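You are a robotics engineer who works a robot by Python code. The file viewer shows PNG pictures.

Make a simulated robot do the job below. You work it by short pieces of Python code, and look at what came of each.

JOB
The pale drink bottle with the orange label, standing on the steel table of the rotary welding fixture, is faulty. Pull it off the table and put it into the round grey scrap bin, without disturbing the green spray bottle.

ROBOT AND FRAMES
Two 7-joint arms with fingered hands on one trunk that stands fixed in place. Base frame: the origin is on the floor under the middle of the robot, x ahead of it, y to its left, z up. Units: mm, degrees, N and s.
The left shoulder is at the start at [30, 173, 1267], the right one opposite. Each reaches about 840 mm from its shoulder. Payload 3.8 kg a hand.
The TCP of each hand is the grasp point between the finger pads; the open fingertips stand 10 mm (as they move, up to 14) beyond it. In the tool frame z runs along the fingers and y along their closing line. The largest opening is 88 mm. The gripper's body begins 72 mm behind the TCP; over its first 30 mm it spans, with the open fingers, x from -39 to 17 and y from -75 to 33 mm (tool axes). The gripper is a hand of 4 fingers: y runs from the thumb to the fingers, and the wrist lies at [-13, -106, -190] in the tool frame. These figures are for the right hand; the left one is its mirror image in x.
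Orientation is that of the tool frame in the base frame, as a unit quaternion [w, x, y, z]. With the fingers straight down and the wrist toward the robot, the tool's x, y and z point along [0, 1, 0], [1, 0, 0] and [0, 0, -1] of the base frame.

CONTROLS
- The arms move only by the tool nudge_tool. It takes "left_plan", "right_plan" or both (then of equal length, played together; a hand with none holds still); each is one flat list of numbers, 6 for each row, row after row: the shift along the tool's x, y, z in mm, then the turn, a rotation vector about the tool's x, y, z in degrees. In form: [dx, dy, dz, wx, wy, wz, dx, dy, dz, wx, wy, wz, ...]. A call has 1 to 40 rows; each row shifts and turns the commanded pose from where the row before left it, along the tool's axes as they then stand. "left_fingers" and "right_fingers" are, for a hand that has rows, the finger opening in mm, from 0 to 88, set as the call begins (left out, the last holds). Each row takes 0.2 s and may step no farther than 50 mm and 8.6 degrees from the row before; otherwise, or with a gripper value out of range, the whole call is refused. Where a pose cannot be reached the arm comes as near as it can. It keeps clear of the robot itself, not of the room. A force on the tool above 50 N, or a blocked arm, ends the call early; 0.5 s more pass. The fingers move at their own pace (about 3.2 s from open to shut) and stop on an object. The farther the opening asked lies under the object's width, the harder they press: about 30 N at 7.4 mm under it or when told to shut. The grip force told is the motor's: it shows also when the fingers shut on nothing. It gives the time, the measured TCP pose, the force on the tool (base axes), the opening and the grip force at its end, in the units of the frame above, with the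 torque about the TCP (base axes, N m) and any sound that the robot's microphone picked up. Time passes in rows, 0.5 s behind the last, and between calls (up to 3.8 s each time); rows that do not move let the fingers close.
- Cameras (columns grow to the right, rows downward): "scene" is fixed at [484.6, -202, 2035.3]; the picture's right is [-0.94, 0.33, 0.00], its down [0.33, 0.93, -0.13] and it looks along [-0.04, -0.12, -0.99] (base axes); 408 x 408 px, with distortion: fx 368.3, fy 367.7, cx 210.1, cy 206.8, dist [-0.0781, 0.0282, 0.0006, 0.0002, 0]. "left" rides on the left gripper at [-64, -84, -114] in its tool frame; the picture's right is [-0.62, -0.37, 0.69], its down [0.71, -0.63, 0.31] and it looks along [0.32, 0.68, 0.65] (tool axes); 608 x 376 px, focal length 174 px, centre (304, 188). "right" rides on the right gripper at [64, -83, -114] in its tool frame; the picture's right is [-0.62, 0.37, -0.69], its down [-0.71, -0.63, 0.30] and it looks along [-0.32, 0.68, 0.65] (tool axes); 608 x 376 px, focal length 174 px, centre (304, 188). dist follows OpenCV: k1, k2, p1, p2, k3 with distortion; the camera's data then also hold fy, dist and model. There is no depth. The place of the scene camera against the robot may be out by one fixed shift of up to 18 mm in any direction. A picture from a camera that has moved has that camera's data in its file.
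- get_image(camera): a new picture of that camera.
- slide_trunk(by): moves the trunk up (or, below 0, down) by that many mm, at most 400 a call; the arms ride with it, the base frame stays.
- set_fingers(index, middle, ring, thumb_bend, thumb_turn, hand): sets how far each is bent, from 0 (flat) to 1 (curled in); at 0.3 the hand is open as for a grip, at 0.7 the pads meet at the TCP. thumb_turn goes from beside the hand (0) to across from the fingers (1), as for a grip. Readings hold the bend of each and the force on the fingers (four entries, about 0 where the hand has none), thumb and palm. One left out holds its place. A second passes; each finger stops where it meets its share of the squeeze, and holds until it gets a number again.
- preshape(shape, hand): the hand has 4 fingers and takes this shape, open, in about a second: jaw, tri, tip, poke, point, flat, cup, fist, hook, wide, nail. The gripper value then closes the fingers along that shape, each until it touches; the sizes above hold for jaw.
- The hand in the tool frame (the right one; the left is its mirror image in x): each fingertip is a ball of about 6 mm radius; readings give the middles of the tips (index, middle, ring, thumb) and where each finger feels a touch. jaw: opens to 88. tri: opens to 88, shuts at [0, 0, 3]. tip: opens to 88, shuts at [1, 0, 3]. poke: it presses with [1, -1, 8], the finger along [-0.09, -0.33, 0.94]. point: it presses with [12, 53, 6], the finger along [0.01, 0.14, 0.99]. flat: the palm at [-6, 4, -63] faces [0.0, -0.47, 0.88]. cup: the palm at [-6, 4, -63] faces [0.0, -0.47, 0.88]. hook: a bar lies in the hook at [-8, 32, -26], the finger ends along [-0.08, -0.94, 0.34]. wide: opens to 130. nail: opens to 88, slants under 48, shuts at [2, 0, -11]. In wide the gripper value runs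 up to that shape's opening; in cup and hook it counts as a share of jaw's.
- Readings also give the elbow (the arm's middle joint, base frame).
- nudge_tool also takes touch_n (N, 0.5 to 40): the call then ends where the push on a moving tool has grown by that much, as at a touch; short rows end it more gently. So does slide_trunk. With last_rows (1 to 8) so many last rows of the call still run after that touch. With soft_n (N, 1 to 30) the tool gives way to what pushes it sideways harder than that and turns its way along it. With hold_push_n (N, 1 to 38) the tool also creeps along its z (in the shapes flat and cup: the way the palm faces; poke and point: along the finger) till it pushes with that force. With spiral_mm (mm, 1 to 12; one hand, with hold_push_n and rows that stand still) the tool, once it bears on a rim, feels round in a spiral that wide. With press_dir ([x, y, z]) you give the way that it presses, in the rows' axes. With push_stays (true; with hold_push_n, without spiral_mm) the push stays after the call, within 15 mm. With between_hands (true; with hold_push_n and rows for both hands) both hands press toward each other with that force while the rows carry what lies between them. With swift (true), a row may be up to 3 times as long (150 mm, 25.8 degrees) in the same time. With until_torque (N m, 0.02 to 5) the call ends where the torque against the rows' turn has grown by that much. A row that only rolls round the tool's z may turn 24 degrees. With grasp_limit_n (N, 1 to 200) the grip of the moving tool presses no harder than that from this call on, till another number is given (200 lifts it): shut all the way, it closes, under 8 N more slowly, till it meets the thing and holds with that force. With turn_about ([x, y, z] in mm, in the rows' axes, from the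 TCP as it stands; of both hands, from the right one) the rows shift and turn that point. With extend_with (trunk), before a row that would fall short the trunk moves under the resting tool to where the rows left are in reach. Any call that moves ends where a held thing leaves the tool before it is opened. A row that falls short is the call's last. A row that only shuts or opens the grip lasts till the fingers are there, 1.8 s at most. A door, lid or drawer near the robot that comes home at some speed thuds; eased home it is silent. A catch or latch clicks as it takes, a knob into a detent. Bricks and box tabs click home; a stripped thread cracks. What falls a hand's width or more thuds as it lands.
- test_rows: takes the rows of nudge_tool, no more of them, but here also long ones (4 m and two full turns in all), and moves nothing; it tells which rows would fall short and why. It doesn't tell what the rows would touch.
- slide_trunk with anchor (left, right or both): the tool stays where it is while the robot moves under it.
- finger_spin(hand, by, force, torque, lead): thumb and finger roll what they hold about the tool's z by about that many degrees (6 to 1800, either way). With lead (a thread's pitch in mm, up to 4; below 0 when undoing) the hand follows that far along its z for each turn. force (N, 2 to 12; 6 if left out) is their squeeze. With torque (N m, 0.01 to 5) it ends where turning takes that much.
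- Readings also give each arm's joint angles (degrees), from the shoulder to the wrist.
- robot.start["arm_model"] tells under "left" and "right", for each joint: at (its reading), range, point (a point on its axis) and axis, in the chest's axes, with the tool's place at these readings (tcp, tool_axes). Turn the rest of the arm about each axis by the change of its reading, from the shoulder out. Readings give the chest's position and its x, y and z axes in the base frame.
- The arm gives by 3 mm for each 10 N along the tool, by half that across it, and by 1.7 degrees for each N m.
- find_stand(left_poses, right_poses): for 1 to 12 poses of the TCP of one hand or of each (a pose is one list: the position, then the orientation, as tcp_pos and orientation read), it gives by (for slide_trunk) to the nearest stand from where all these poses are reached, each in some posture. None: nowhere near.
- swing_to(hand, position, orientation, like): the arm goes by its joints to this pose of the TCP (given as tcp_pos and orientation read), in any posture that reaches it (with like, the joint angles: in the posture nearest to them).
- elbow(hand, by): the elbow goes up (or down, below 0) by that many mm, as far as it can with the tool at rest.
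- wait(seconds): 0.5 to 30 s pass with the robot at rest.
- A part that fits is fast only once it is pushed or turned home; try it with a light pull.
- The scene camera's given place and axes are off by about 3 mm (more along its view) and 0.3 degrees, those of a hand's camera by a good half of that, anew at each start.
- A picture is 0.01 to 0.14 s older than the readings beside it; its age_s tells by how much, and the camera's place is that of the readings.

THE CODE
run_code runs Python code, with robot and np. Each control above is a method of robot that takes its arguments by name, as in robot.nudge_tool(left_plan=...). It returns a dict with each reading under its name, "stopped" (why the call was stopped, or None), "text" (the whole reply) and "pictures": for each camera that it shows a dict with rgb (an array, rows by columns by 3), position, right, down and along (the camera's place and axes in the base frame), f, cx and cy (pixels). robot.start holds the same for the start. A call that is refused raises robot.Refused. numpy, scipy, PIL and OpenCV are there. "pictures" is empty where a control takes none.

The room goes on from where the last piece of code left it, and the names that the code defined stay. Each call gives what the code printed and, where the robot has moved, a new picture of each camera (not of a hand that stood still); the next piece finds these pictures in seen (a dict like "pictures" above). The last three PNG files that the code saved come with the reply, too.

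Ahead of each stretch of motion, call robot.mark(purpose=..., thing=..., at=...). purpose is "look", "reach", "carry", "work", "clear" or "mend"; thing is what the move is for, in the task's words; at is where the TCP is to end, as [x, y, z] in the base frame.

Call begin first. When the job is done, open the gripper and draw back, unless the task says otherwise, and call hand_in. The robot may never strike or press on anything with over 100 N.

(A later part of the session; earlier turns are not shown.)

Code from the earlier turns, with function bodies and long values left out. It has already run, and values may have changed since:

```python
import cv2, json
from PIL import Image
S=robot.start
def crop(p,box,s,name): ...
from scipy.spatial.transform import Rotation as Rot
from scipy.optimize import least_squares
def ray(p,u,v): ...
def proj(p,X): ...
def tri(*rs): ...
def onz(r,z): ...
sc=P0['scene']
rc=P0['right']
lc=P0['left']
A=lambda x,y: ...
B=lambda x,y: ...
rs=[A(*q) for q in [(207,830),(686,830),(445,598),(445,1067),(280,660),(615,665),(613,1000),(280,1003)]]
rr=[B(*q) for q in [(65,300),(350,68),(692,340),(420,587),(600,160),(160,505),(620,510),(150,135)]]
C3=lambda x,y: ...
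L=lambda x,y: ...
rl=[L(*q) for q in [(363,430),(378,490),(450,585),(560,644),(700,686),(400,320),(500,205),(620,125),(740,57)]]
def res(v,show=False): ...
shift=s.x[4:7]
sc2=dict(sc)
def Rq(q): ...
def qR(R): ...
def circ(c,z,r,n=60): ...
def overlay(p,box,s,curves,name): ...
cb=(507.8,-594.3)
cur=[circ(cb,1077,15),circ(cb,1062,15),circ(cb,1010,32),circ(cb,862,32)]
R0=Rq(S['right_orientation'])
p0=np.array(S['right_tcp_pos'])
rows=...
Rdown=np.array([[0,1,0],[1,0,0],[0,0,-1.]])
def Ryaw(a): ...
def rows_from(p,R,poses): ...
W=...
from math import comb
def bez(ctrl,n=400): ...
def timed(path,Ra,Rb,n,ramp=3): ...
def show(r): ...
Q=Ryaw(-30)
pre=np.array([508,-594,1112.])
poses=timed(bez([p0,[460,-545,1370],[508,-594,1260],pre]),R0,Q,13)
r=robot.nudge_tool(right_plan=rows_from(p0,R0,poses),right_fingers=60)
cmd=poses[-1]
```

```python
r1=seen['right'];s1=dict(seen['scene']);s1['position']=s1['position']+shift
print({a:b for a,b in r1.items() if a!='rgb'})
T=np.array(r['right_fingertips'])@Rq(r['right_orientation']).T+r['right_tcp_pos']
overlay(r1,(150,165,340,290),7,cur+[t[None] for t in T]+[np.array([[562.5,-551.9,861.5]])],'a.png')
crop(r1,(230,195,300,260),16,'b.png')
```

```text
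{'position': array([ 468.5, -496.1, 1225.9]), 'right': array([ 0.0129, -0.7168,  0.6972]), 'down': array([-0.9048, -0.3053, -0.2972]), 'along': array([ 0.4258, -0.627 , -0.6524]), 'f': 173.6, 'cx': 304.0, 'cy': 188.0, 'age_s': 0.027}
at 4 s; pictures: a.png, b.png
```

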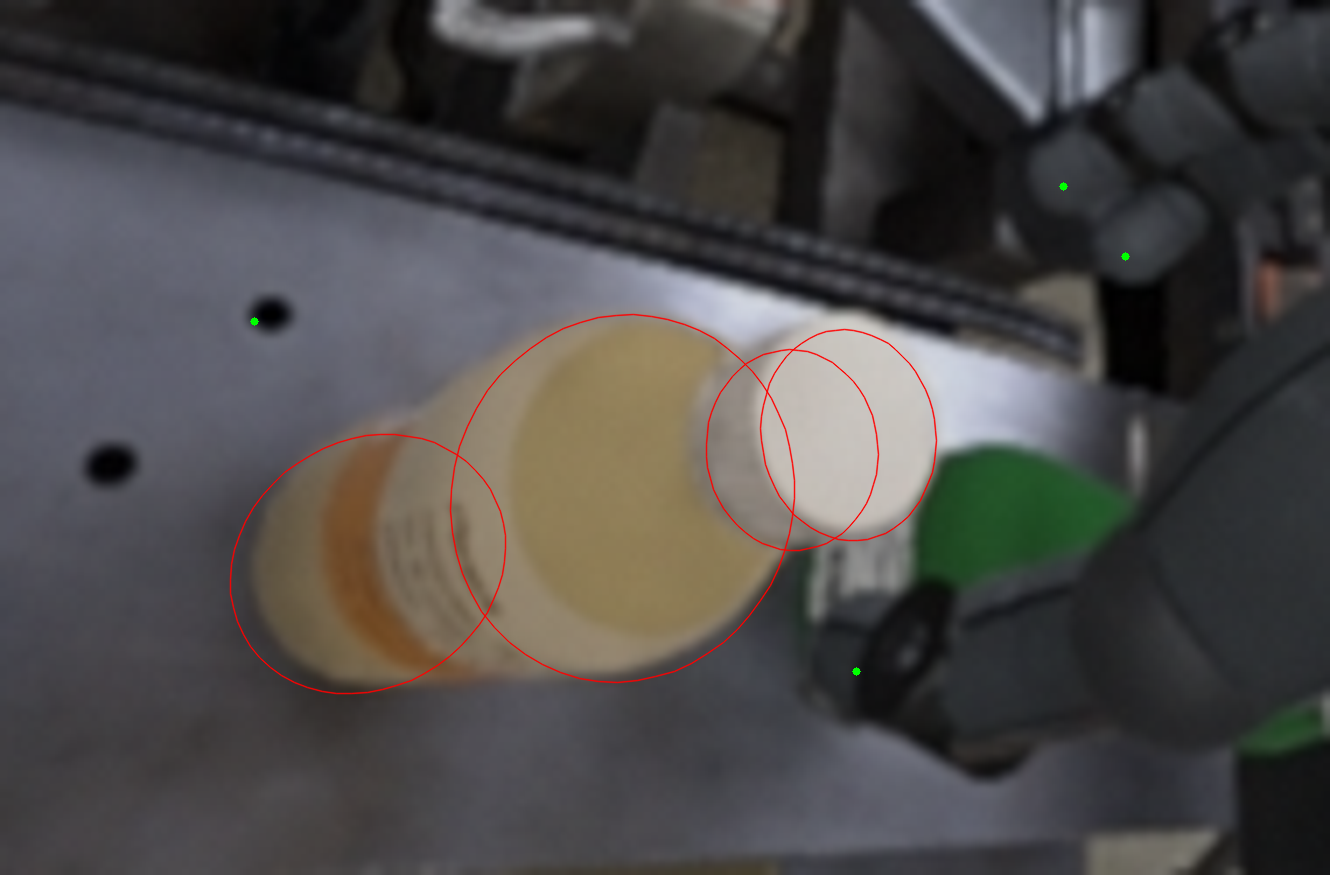

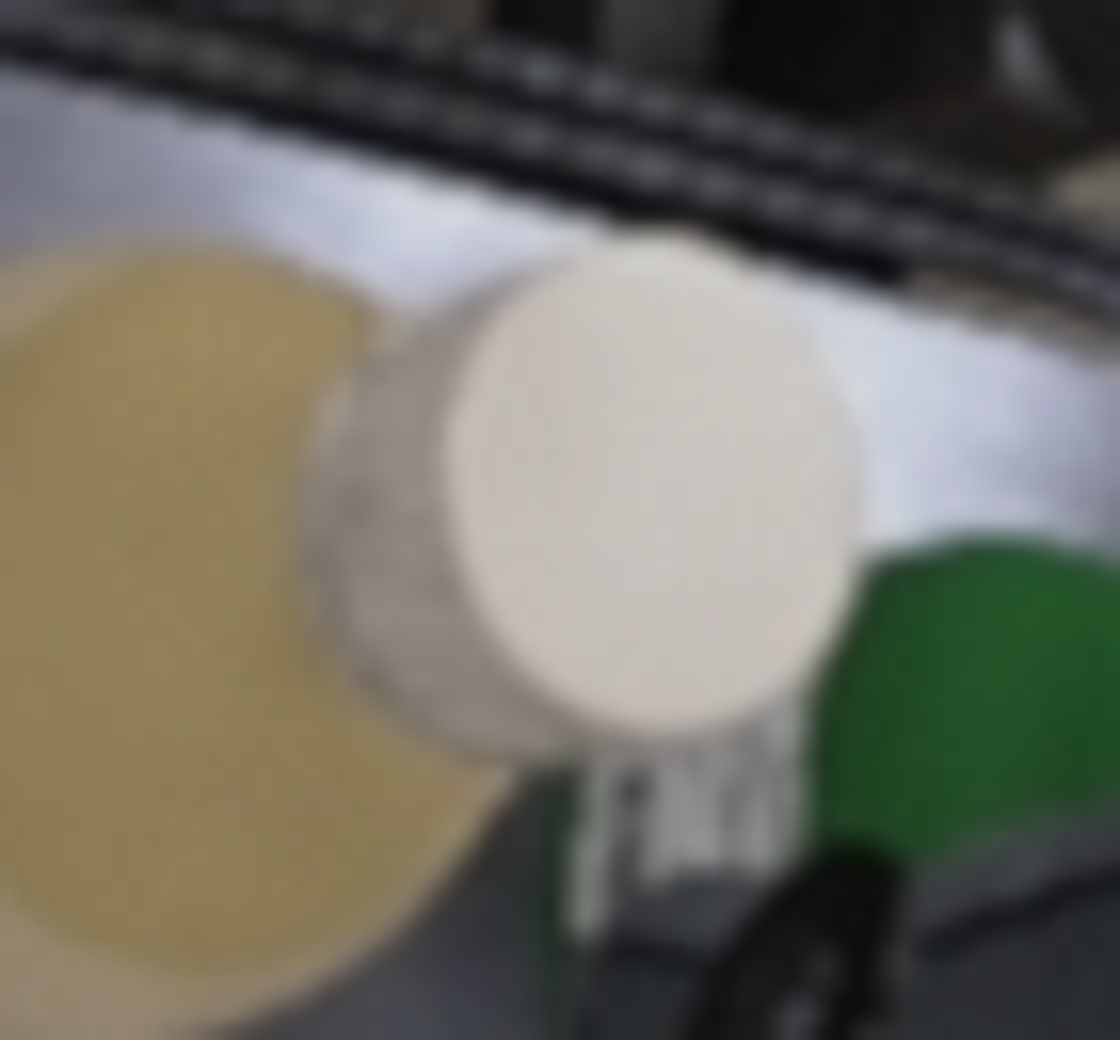

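```python
D=lambda x,y:(230+x/16-.5,195+y/16-.5)
E=lambda x,y:(150+x/7-.5,165+y/7-.5)
a=ray(r1,*D(655,482));b=ray(rc,215+763/16-.5,222+324/16-.5);c=ray(sc2,135+325/16-.5,105+238/16-.5)
print(tri(a,b),tri(a,b,c),tri(a,a,a,a,a,b,c))
print('hole',tri(ray(r1,*E(270,313)),ray(rc,215+285/16-.5,222+115/16-.5)),tri(ray(r1,*E(270,313)),ray(rc,215+285/16-.5,222+115/16-.5),ray(sc2,135+290/16-.5,105+890/16-.5)))
print('hole2',tri(ray(r1,*E(111,464)),ray(rc,215+91/16-.5,222+201/16-.5)))
for z in(1070,1075,1080):
    pts=np.array([onz(ray(r1,*D(*q)),z) for q in[(447,480),(655,228),(863,490),(660,738),(510,665),(790,300)]])
    f=least_squares(lambda v:np.hypot(*(pts[:,:2]-v[:2]).T)-v[2],[508,-594,15]);print(z,f.x.round(1))
overlay(r1,(0,0,340,376),3,[circ((490,-359.6),1131.2,118.7,200)[95:200],circ((490,-359.6),866,95,200)[30:200]],'a.png')
```

```text
(array([ 511.66170045, -598.65250142, 1068.36892441]), [0.1, 0.1]) (array([ 508.6200411 , -594.54063643, 1075.8532586 ]), [1.2, 0.9, 0.8]) (array([ 509.40166184, -594.6402561 , 1074.86757693]), [0.5, 0.5, 0.5, 0.5, 0.5, 1.3, 1.5])
hole (array([ 574.61786325, -559.62482291,  827.68542013]), [0.6, 0.6]) (array([ 563.73069337, -553.17274456,  860.05199635]), [2.5, 1.7, 1.1])
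hole2 (array([ 527.83745539, -535.28002606,  832.95436808]), [0.7, 0.7])
1070 [ 511.6 -598.3   16.6]
1075 [ 510.3 -595.1   16.1]
1080 [ 508.9 -591.8   15.6]
at 4 s; pictures: a.png
```

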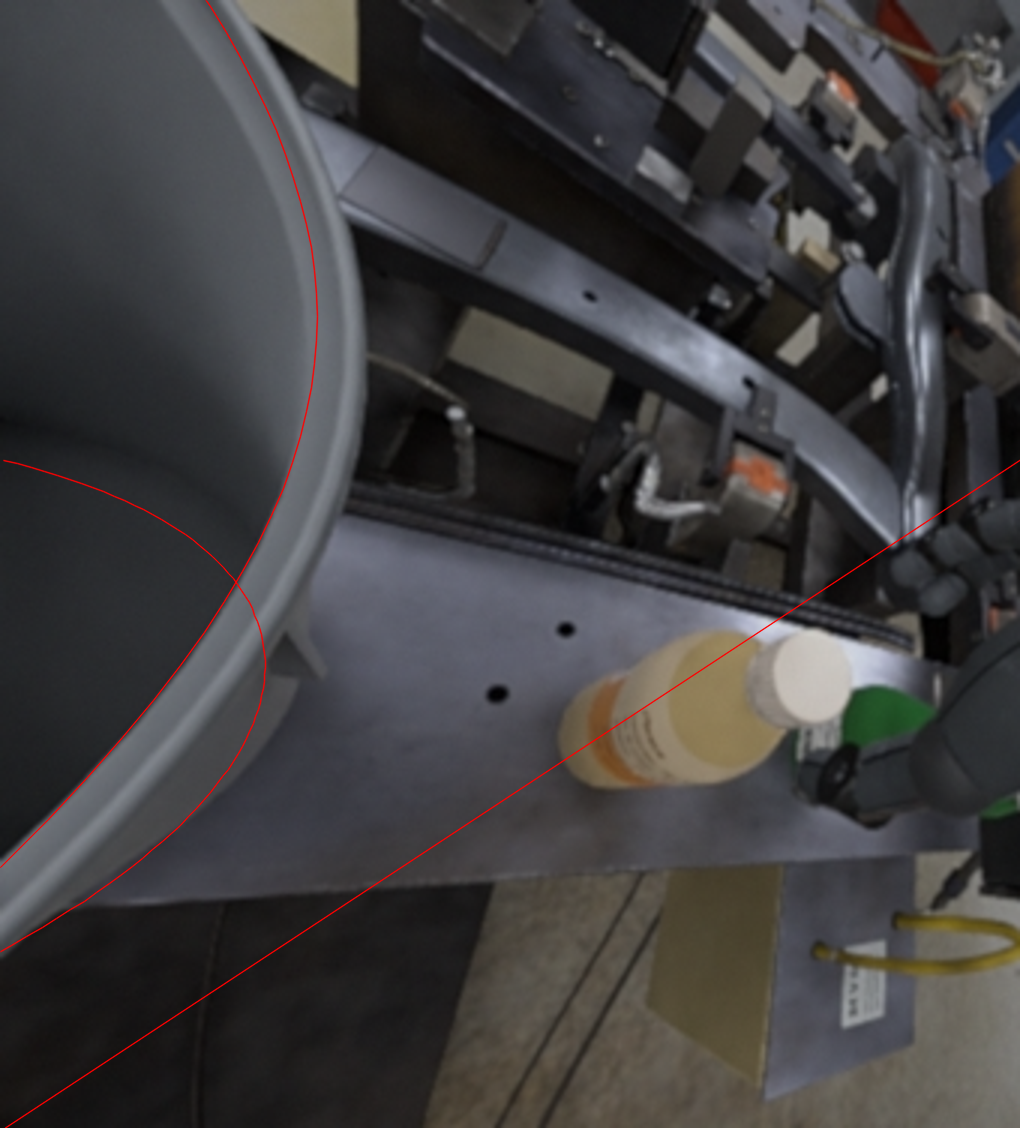

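```python
g=robot.get_image(camera='right');r1b=g['pictures']['right'];print({a:b for a,b in r1b.items() if a!='rgb'},g.get('right_tcp_pos'),g.get('right_orientation'))
def dark(p,uv,rad=3):
    g=p['rgb'].astype(float).mean(2);u,v=uv
    for _ in range(4):
        x0,y0=int(round(u)),int(round(v));ys,xs=np.mgrid[y0-rad:y0+rad+1,x0-rad:x0+rad+1]
        w=g[ys,xs];w=np.clip((np.percentile(w,60)*.6+w.min()*.4)-w,0,None)
        u,v=(w*xs).sum()/w.sum(),(w*ys).sum()/w.sum()
    return (u,v)
feat=[[(0,dark(sc,C3(202,494))),(2,dark(lc,L(406,135),5))],
      [(0,dark(sc,C3(241,610))),(2,dark(lc,L(233,313))),(1,dark(rc,B(745,298),2)),(3,dark(r1,C3(589,296)))],
      [(0,C3(377,716)),(2,L(185,515))],
      [(0,dark(sc,A(265,653))),(1,dark(rc,B(614,546))),(3,dark(r1,E(270,313),5))],
      [(1,dark(rc,B(553,573))),(3,dark(r1,E(111,464),5))],
      [(0,(135+325/16-.5,105+238/16-.5)),(1,(215+760/16-.5,222+324/16-.5)),(3,D(660,478))],
      [(0,C3(295,438)),(1,B(806,478)),(3,C3(757,472))],
      [(0,A(112,878)),(3,C3(456,412))],
      [(0,C3(636,905)),(2,L(85,932))],
      [(0,C3(779,858)),(2,L(368,1202))]]
rr1=[C3(*q) for q in[(238,2),(304,110),(348,220),(366,340),(352,480),(305,590),(230,705),(120,835),(3,950)]]
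def cams_of(v):
    out=[]
    for p,k in((sc,0),(rc,1),(lc,2),(r1,1)):
        M=np.stack([p['right'],p['down'],p['along']],1);e=v[6*k:6*k+6]
        q=dict(p);q['position']=p['position']+M@e[:3];M2=M@Rot.from_rotvec(np.radians(e[3:])).as_matrix()
        q['right'],q['down'],q['along']=M2.T;out.append(q)
    return out
def res(v,show=False):
    cams=cams_of(v[5:]);out=[]
    Cc=circ(v[:2],v[2],v[3],3000)
    for p,l in zip(cams,(rs,rr,rl,rr1)):
        for q in l:
            o,d=ray(p,*q);dd=np.linalg.norm(np.cross(Cc-o,d),axis=1);i=dd.argmin()
            X=onz((o,d),v[2]);sg=np.sign(np.hypot(X[0]-v[0],X[1]-v[1])-v[3])
            out.append((sg*dd[i]-v[4])/np.linalg.norm(Cc[i]-o)*p['f']/.6)
    for j,f in enumerate(feat):
        R_=[ray(cams[i],*q) for i,q in f];X,e=tri(*R_)
        Aa=np.zeros((3,3));bb=np.zeros(3)
        for (o,d),(i,q) in zip(R_,f):
            M=(np.eye(3)-np.outer(d,d))*(cams[i]['f']/np.linalg.norm(X-o))**2;Aa+=M;bb+=M@o
        X=np.linalg.solve(Aa,bb)
        er=np.array([proj(cams[i],X)[0]-q for i,q in f])
        if show: print(j,X.round(1),np.linalg.norm(er,axis=1).round(1))
        out+=list(er.ravel()/(.3 if j in(0,1,3,4,5) else .8))
    out+=list(v[5:]/np.array([10,10,10,.3,.3,.3]+[2,2,2.5,.2,.2,.2]*2))+[(v[4]-4)/1]
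    return out
s=least_squares(res,np.r_[490,-360,1128,116,4,np.zeros(18)+.01],loss='soft_l1',diff_step=None,x_scale='jac')
print(s.x.round(2),s.cost,np.round(s.fun[:34],1));_=res(s.x,True)
cams=cams_of(s.x[5:]);cal=s.x[5:].copy();print(cams[0]['position']-sc['position'])
```

```text
{'position': array([ 468.5, -496.1, 1225.9]), 'right': array([ 0.0129, -0.7168,  0.6972]), 'down': array([-0.9048, -0.3053, -0.2972]), 'along': array([ 0.4258, -0.627 , -0.6524]), 'f': 173.6, 'cx': 304.0, 'cy': 188.0, 'age_s': 0.027} None None
[ 4.9217e+02 -3.6153e+02  1.1244e+03  1.1637e+02  4.2800e+00 -6.4400e+00
 -3.7500e+00 -3.3000e-01 -1.8000e-01 -0.0000e+00 -6.0000e-02 -8.0000e-02
  5.8000e-01 -1.1800e+00 -7.0000e-02  1.0000e-01 -1.1000e-01 -3.6000e-01
 -9.1000e-01  2.6900e+00 -2.0000e-01 -1.4000e-01  1.0000e-02] 11.109245533575589 [-0.6 -0.  -1.7 -0.2 -0.1 -1.1  0.2 -0.1 -0.9  0.5  0.6  0.5  1.   0.7
  0.6 -0.6 -0.4 -1.1  0.2  0.6  0.7 -0.1  0.9 -0.2 -0.2  0.5  0.3 -0.3
 -1.1  0.1  0.   0.1  0.2  0. ]
0 [ 847.7 -647.7  829.9] [0. 0.]
1 [ 844.5 -506.4  828.3] [0.1 0.2 0.2 0.2]
2 [ 729.3 -341.2  862.4] [0.2 0.5]
3 [ 567.4 -557.9  846.3] [0.1 0.1 0.1]
4 [ 524.3 -535.5  841.4] [0.1 0.1]
5 [ 511.8 -601.6 1064.7] [0.2 0.1 0.1]
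6 [ 719.9 -653.   875.3] [1.4 1.1 0.8]
7 [ 721.7 -461.7  785.1] [0.1 0.1]
8 [531.5 -76.5 970.5] [0.1 0.1]
9 [387.  -70.5 953.7] [0.  0.1]
[ 4.84135461 -5.62298882  0.80207034]
at 4 s; pictures: none, as the robot has not moved
```

```python
cb=(511.8,-601.6)
cur=[circ(cb,1064.7,17),circ(cb,1048,17),circ(cb,1000,33),circ(cb,848,32)]
overlay(cams[3],(150,165,340,290),7,cur+[t[None] for t in T],'a.png')
overlay(cams[0],(135,105,185,165),16,cur,'b.png')
pts=[]
for h,cm in(('left',cams[2]),('right',cams[1])):
    TT=np.array(S[h+'_fingertips'])@Rq(S[h+'_orientation']).T+S[h+'_tcp_pos']
    pts+=[t[None] for t in TT]+[cm['position'][None],np.array([cm['position'],cm['position']-30*cm['along']])]
overlay(cams[0],(170,60,320,120),8,pts,'c1.png');overlay(cams[0],(170,295,320,405),8,pts,'c2.png')
Image.fromarray(np.vstack([np.array(Image.open('c1.png')),np.array(Image.open('c2.png'))])).save('c.png')
import os;os.remove('c1.png');os.remove('c2.png')
```

```text
at 4 s; pictures: a.png, b.png, c.png
```

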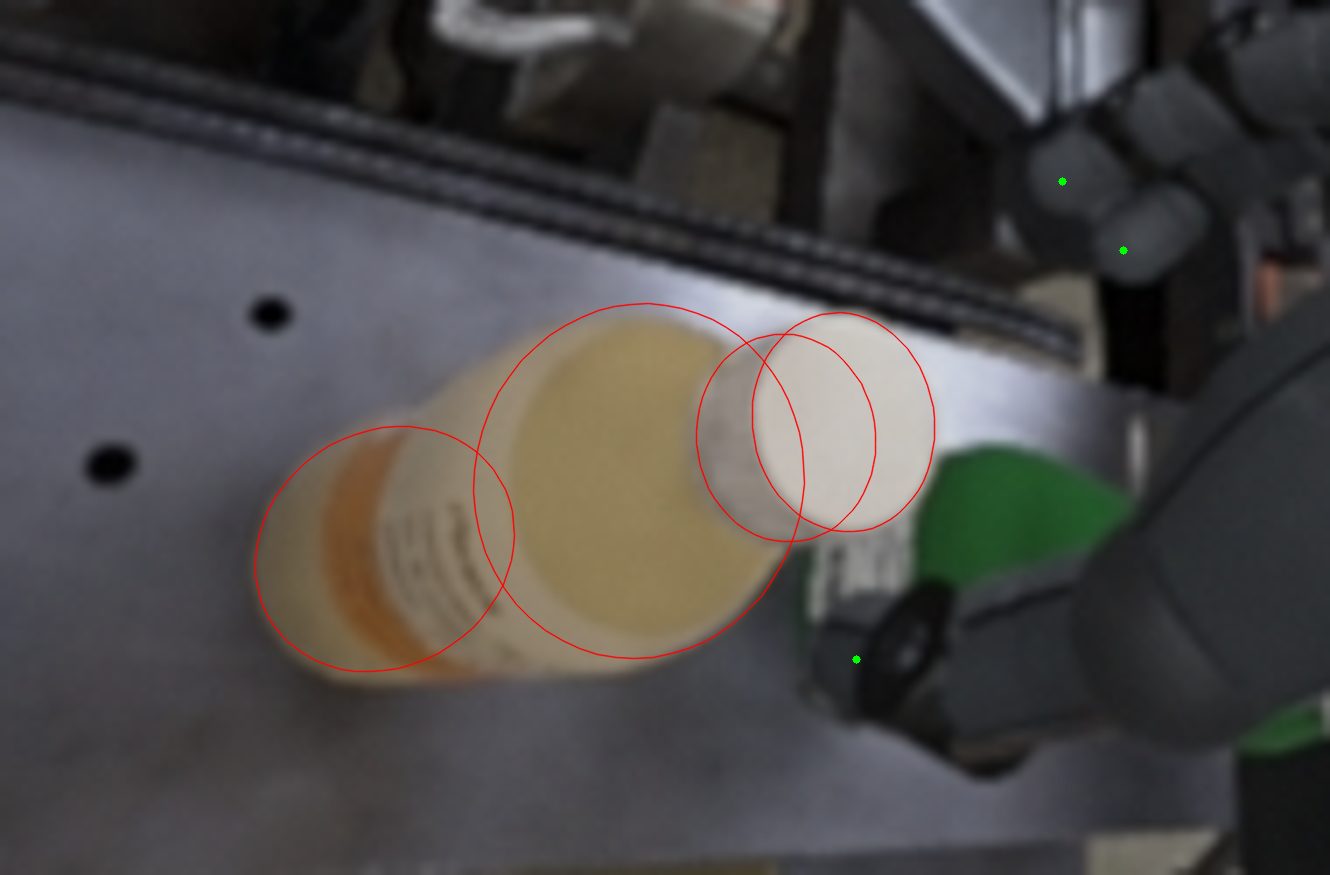

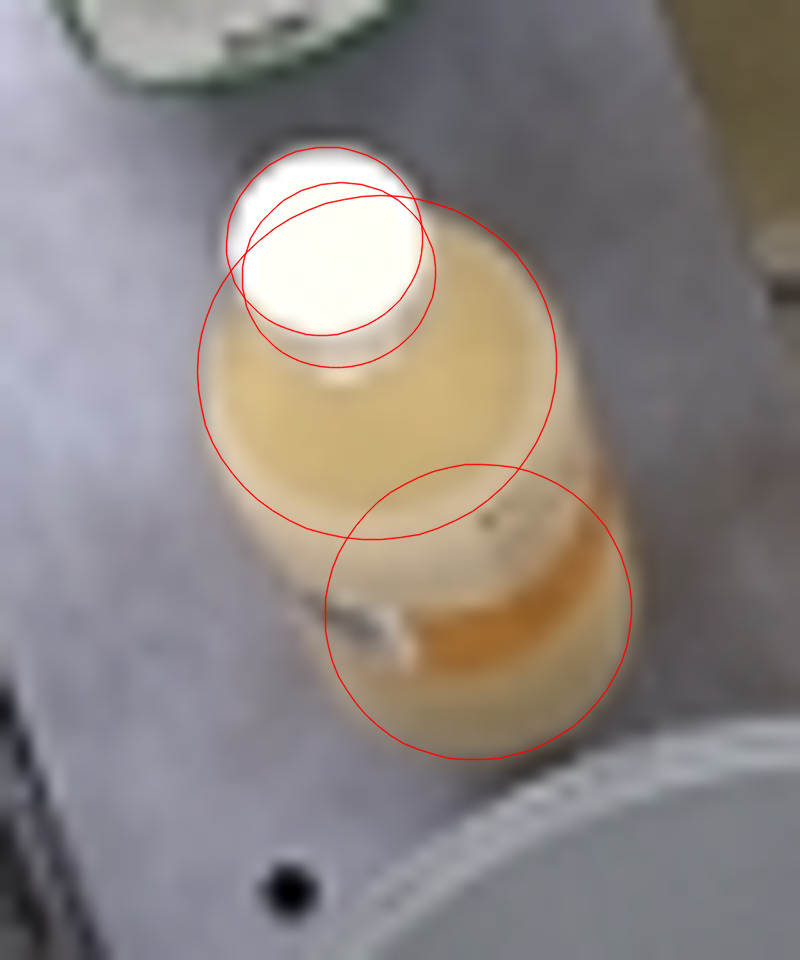

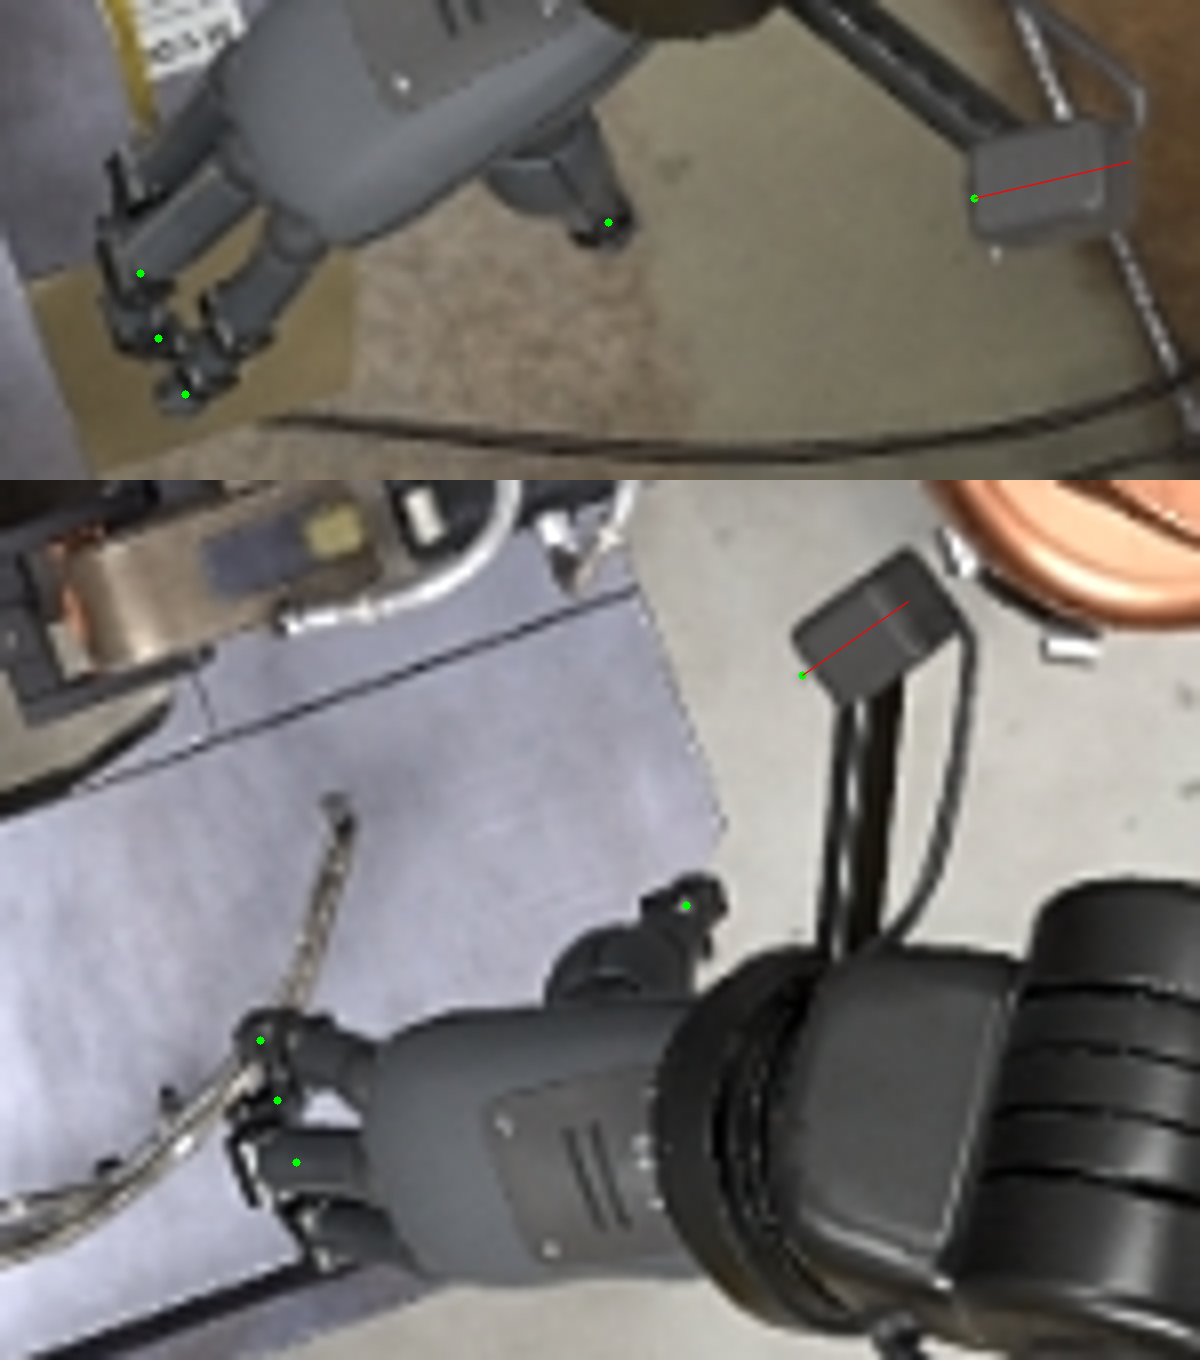

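```python
def go(ctrl,n,Rb=None,ramp=3,**kw):
    global cmd
    p,R=cmd;Rb=R if Rb is None else Rb
    poses=timed(bez([p]+list(ctrl)),R,Rb,n,ramp)
    r=robot.nudge_tool(right_plan=rows_from(p,R,poses),**kw);cmd=poses[-1];show(r);return r
off=cmd[0]-np.array(r['right_tcp_pos'])
G=np.array([511.5,-601,1057.5])+off
robot.mark(purpose='reach',thing='pale drink bottle with the orange label',at=[511.5,-601,1057.5])
r=go([G+[0,0,25],G],5,ramp=2,right_fingers=52)
def calr(p):
    M=np.stack([p['right'],p['down'],p['along']],1);e=cal[6:12]
    q=dict(p);q['position']=p['position']+M@e[:3];q['right'],q['down'],q['along']=(M@Rot.from_rotvec(np.radians(e[3:])).as_matrix()).T;return q
r2=calr(seen['right'])
T=np.array(r['right_fingertips'])@Rq(r['right_orientation']).T+r['right_tcp_pos'];print(T)
overlay(r2,(170,145,360,290),7,cur+[t[None] for t in T],'a.png')
```

```text
stopped None t 5.4
t: 5.4
right_tcp_pos: [512.5, -602.0, 1057.0]
right_orientation: [0.001, 0.866, 0.501, -0.003]
right_wrist_force: [0.2, -0.2, 0.5]
right_torque: [-0.04, -0.01, 0.01]
right_grip_width: 50.3
right_grip_force: 0.1
right_shape: tri
right_bend: [0.47, 0.47, 0.95, 0.48, 1.0]
right_finger forces: [0.0, 0.0, 0.0, 0.0, 0.1, 0.1]
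right_fingertips: [[6.3, 32.0, 2.8], [-7.0, 32.2, 3.4], [-20.7, -6.5, -46.0], [-0.9, -33.0, 2.5]]
right_joint angles: [40.2, 43.9, -6.2, 71.4, 3.1, 15.3, -21.5]
right_elbow: [219.3, -398.0, 1410.7]
right joints allow a turn about the tool's z of: [90.0, -50.0]
trunk travel left (down, up): [-274.0, 316.0]
chest position: [-0.1, -0.2, 1267.2]
chest axes: [[1.0, 0.0, -0.0003], [0.0, 1.0, 0.0001], [0.0003, -0.0001, 1.0]]
[[ 543.3693882  -612.50325196 1054.12031765]
 [ 536.91066988 -624.13539487 1053.60242885]
 [ 496.73966434 -616.48671205 1103.13552854]
 [ 483.43321628 -586.34216053 1054.54762415]]
at 5 s; pictures: scene, right, a.png
```

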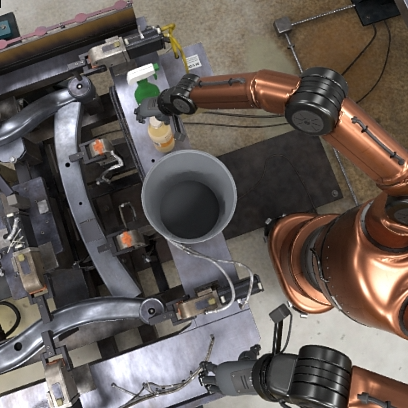

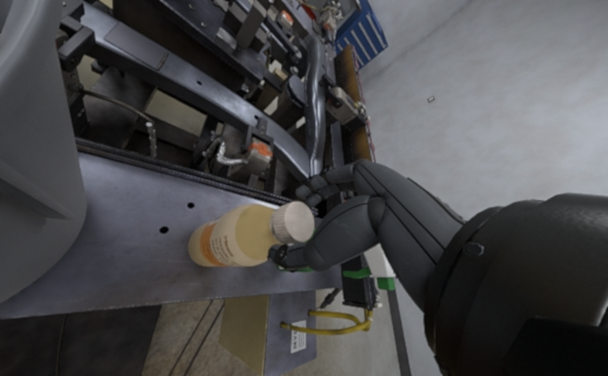

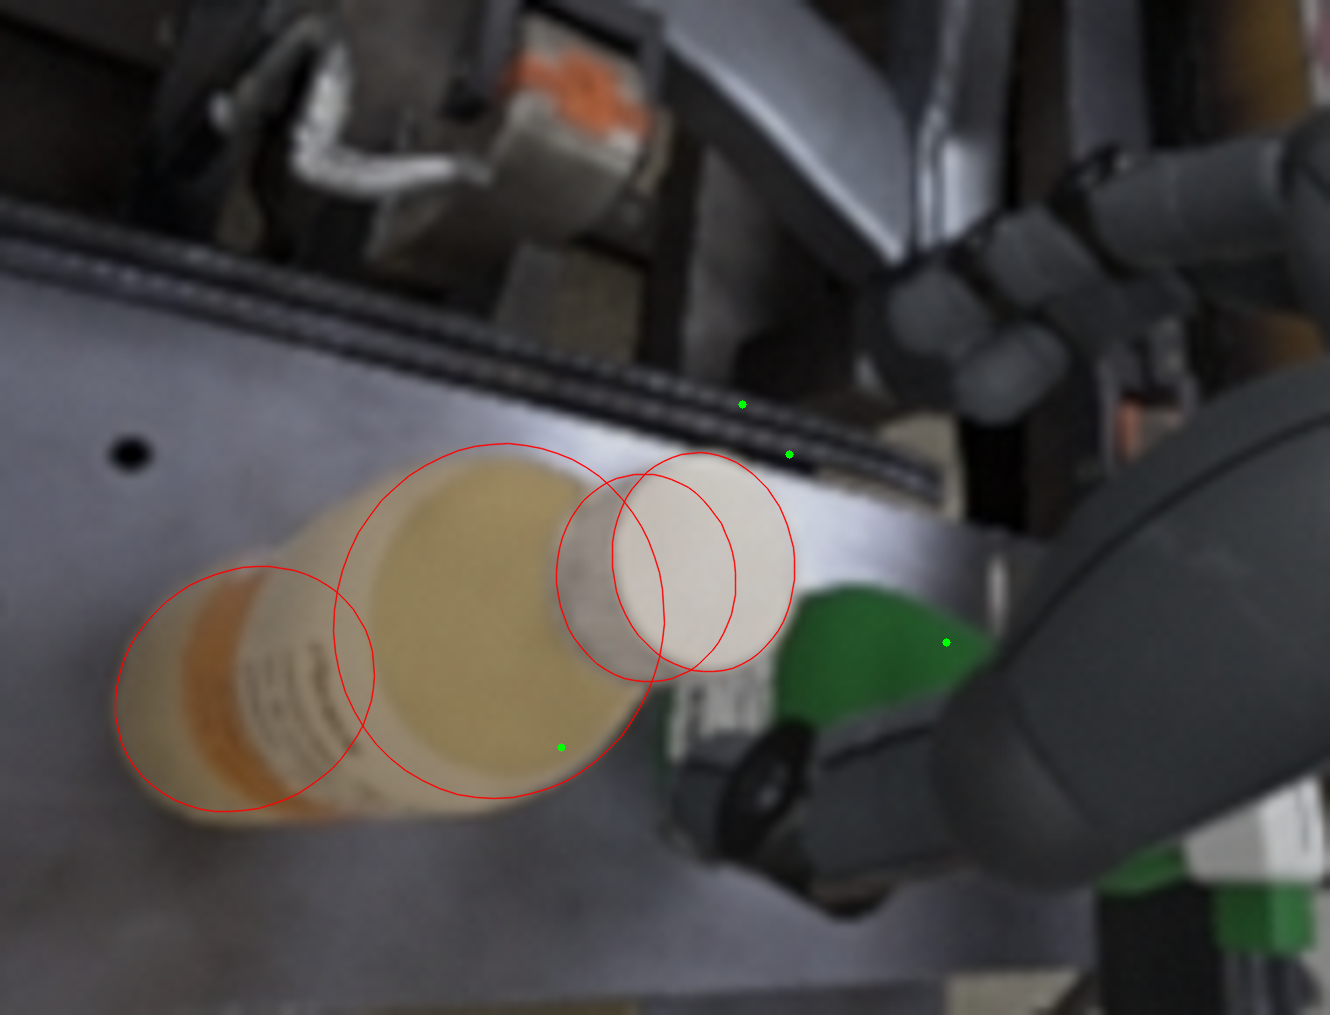

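```python
r2=calr(seen['right'])
overlay(r2,(170,145,360,290),7,cur+[t[None] for t in T],'a.png')
```

```text
at 5 s; pictures: a.png
```

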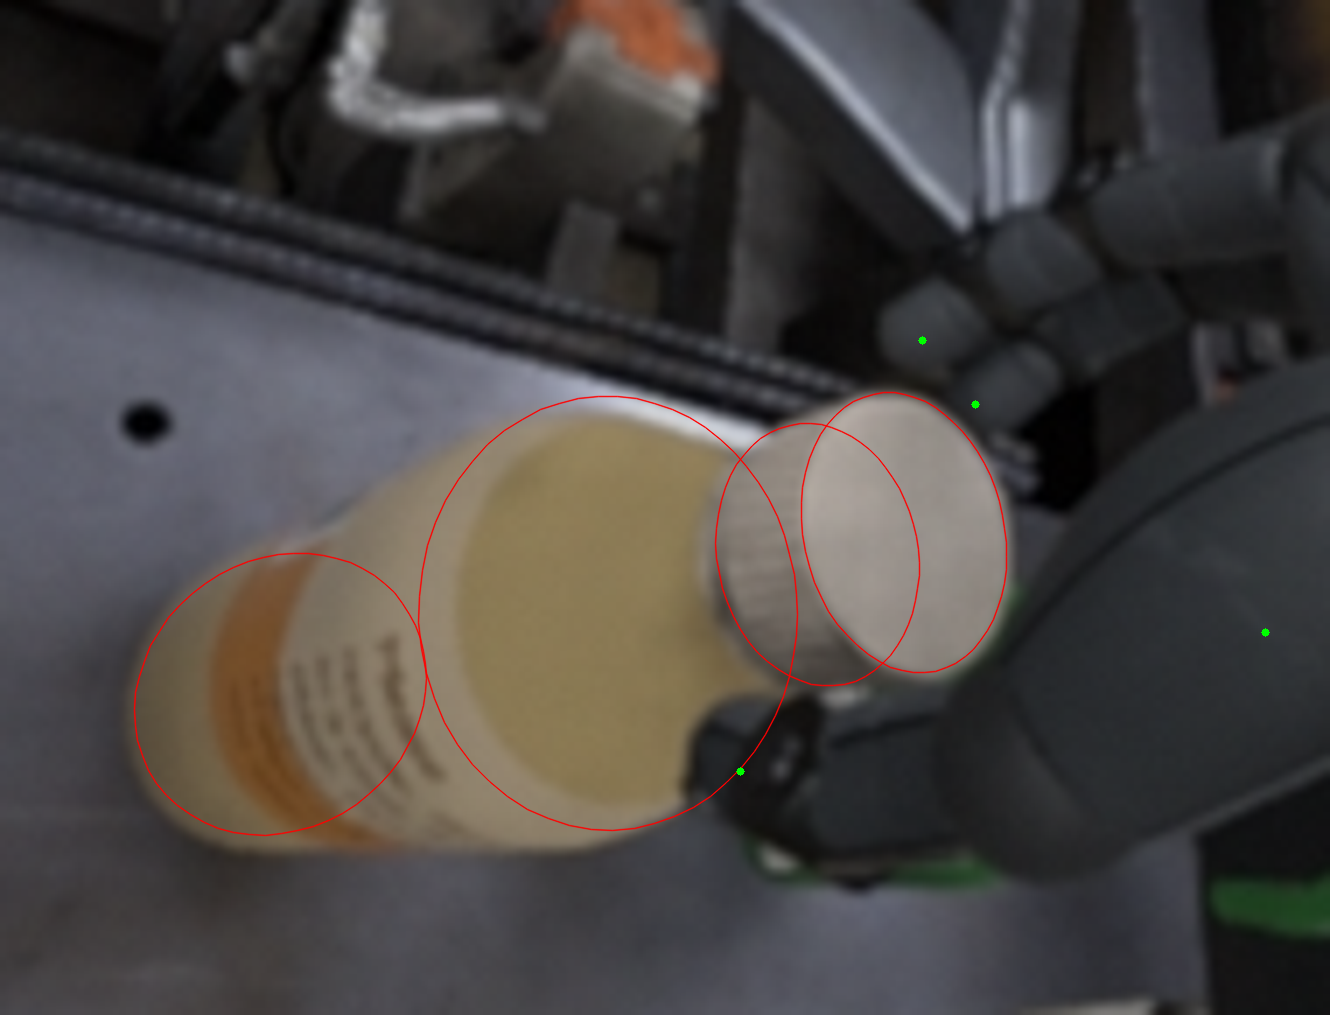

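```python
r=robot.nudge_tool(right_plan=[0]*6,right_fingers=0);show(r)
```

```text
stopped None t 7.1
t: 7.1
right_tcp_pos: [512.3, -601.9, 1056.9]
right_orientation: [0.001, 0.866, 0.501, -0.003]
right_wrist_force: [0.2, 0.1, -0.1]
right_mean force: [-0.14, -0.1, 0.02]
right_torque: [0.02, -0.02, 0.04]
right_grip_width: 21.1
right_grip_force: 30.2
right_shape: tri
right_bend: [0.6, 0.62, 0.98, 0.56, 1.0]
right_finger forces: [13.9, 10.3, 0.0, 0.1, 27.9, 0.0]
right_fingertips: [[8.5, 17.4, 3.1], [-14.1, 13.9, 1.8], [-20.6, -5.9, -50.2], [-0.3, -19.5, 3.3]]
right_touch: [[8.0, 13.8, 3.3], [-11.5, 11.8, 2.4], -, [-0.2, -17.3, 2.2]]
right_joint angles: [40.2, 43.9, -6.2, 71.4, 3.1, 15.3, -21.5]
right_elbow: [219.3, -398.0, 1410.7]
right joints allow a turn about the tool's z of: [90.0, -50.0]
trunk travel left (down, up): [-274.0, 316.0]
chest position: [-0.2, -0.2, 1267.2]
chest axes: [[1.0, 0.0, -0.0002], [0.0, 1.0, 0.0001], [0.0002, -0.0001, 1.0]]
at 7 s; pictures: scene, right
```

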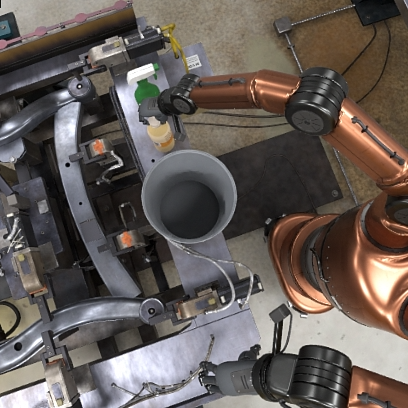

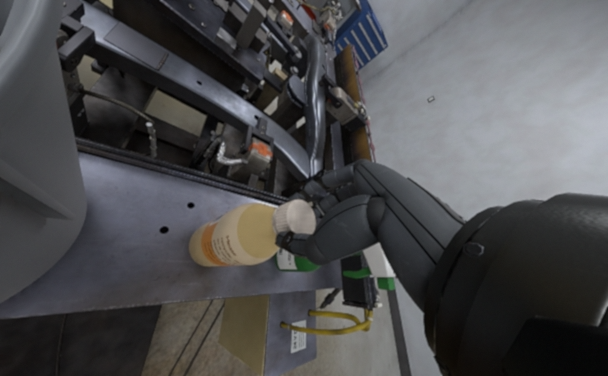

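```python
robot.mark(purpose='carry',thing='pale drink bottle with the orange label',at=[512,-602,1107])
r=go([cmd[0]+[0,0,50]],5,ramp=2.5)
```

```text
stopped None t 8.6
t: 8.6
right_tcp_pos: [511.8, -603.4, 1106.3]
right_orientation: [0.0, 0.866, 0.501, -0.003]
right_wrist_force: [0.4, 0.0, -3.2]
right_torque: [-0.01, -0.03, -0.01]
right_grip_width: 18.6
right_grip_force: 30.4
right_shape: tri
right_bend: [0.59, 0.61, 1.0, 0.6, 1.0]
right_finger forces: [15.6, 14.0, 0.0, 0.0, 28.3, 0.0]
right_fingertips: [[8.5, 17.4, 3.1], [-4.9, 15.8, 2.7], [-21.5, -4.1, -55.1], [-3.5, -19.7, 2.0]]
right_touch: [[8.7, 13.9, 3.1], [-2.9, 12.8, 4.8], -, [-2.5, -16.6, 2.3]]
right_joint angles: [37.8, 39.0, -8.0, 71.3, 2.5, 20.4, -19.9]
right_elbow: [210.5, -389.1, 1430.4]
right joints allow a turn about the tool's z of: [90.0, -50.0]
trunk travel left (down, up): [-274.0, 316.0]
chest position: [0.0, -0.5, 1267.2]
chest axes: [[1.0, 0.0, -0.0004], [0.0, 1.0, 0.0004], [0.0004, -0.0004, 1.0]]
at 9 s; pictures: scene, right
```

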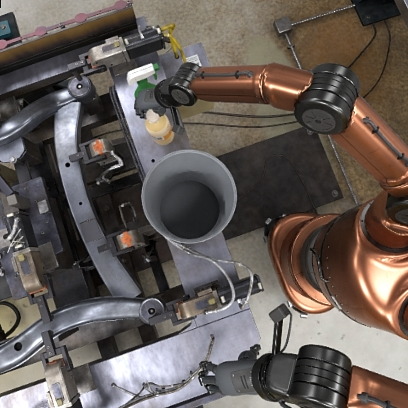

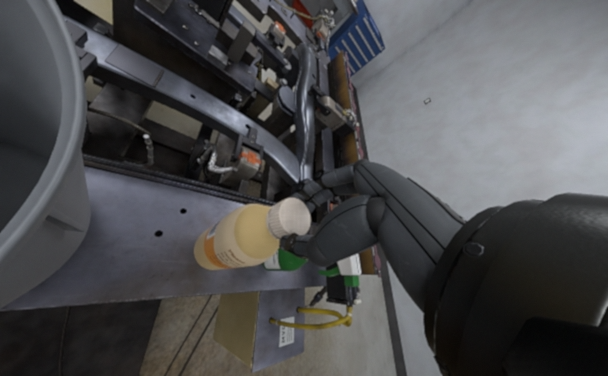

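```python
r3=calr(seen['right'])
T=np.array(r['right_fingertips'])@Rq(r['right_orientation']).T+r['right_tcp_pos']
d=np.array(r['right_tcp_pos'])-[512.5,-602,1057]
overlay(r3,(170,145,360,290),7,[c+d for c in cur]+[t[None] for t in T],'a.png')
crop(seen['scene'],(120,50,220,170),8,'b.png')
g=robot.get_image(camera='right');print(g['text'])
crop(g['pictures']['right'],(250,160,350,270),10,'c.png')
```

```text
taken
at 10 s; pictures: a.png, b.png, c.png
```

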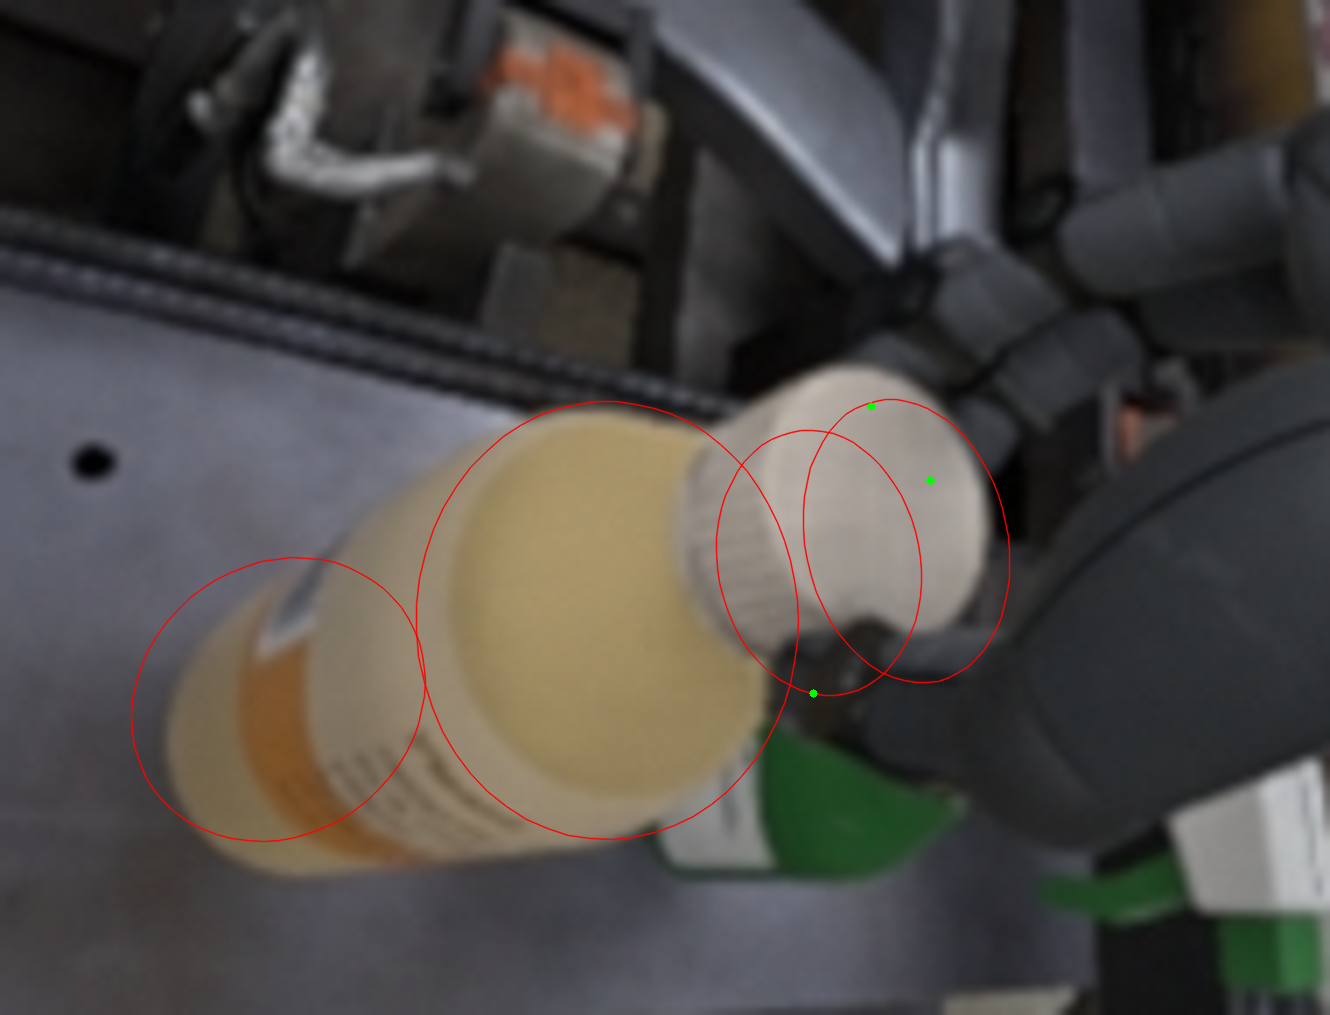

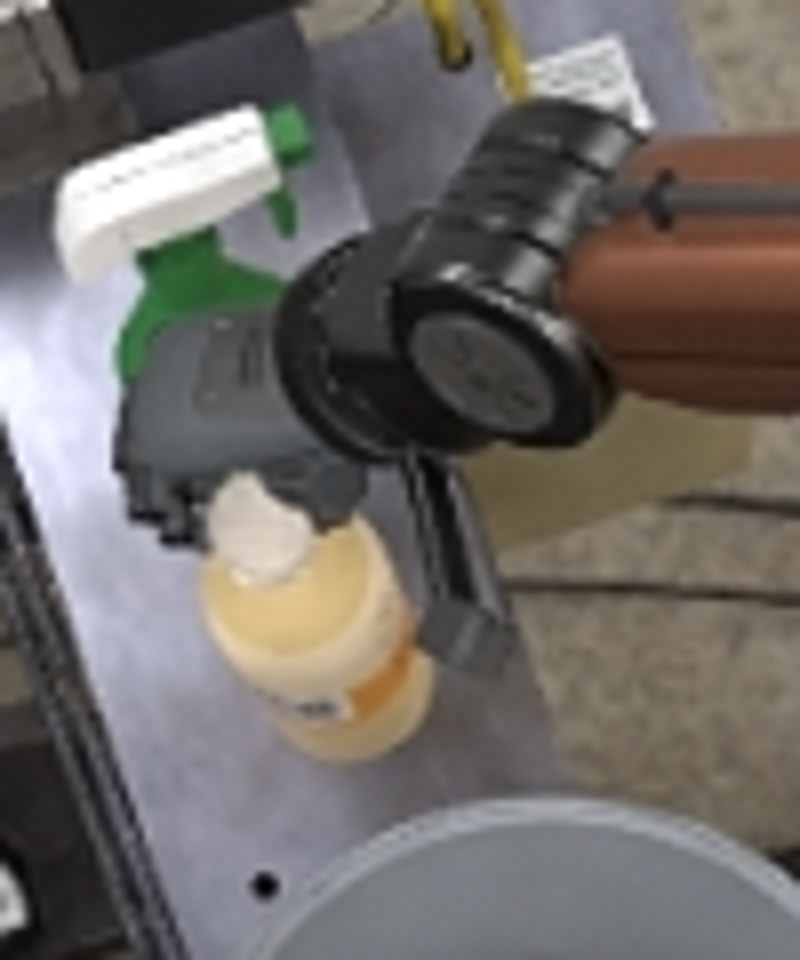

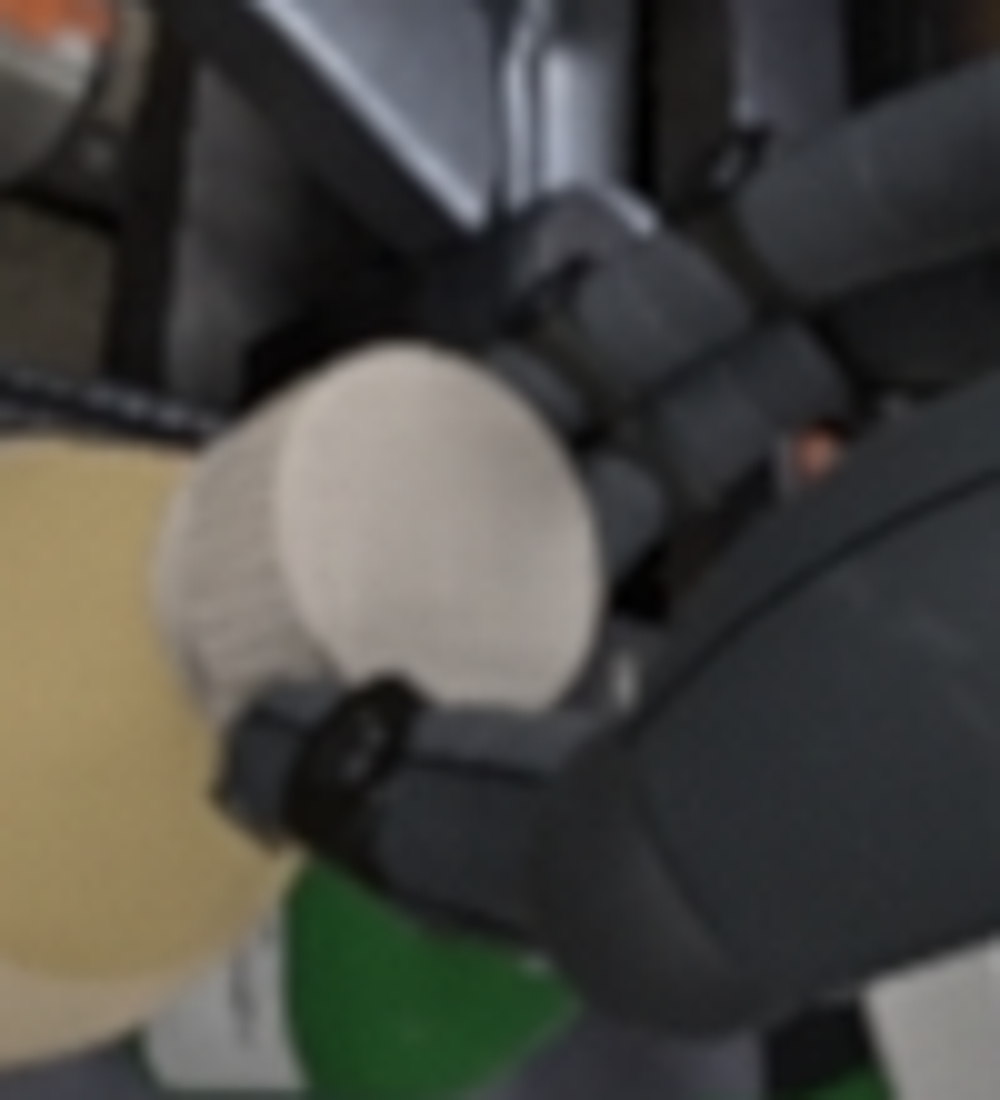

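```python
r=robot.wait(seconds=0.5);show(r)
g2=robot.get_image(camera='right')
a_=g['pictures']['right']['rgb'][190:275,185:320].astype(float);b_=g2['pictures']['right']['rgb'][190:275,185:320].astype(float)
Image.fromarray(np.vstack([a_,b_,np.clip(128+4*(a_-b_),0,255)]).astype(np.uint8)).resize((135*5,255*5),Image.BICUBIC).save('a.png')
```

```text
stopped None t 10.1
t: 10.1
right_tcp_pos: [512.0, -603.4, 1106.0]
right_orientation: [0.0, 0.866, 0.501, -0.003]
right_wrist_force: [-1.8, 0.0, -1.9]
right_mean force: [-0.28, 0.18, -2.32]
right_torque: [-0.02, 0.01, 0.01]
right_grip_width: 19.9
right_grip_force: 29.7
right_shape: tri
right_bend: [0.58, 0.63, 1.0, 0.56, 1.0]
right_finger forces: [17.6, 13.1, 0.0, 0.0, 29.6, 0.0]
right_fingertips: [[4.9, 19.3, 3.4], [-9.1, 14.0, 3.2], [-21.5, -4.1, -55.1], [2.0, -19.4, 1.7]]
right_touch: [[4.8, 15.6, 3.6], [-6.3, 12.1, 5.0], -, [1.9, -16.6, 2.5]]
right_joint angles: [37.9, 39.1, -8.0, 71.3, 2.5, 20.3, -19.9]
right_elbow: [210.5, -389.1, 1430.4]
trunk travel left (down, up): [-274.0, 316.0]
chest position: [0.1, -0.5, 1267.2]
chest axes: [[1.0, 0.0, -0.0005], [0.0, 1.0, 0.0004], [0.0005, -0.0004, 1.0]]
at 10 s; pictures: scene, a.png
```

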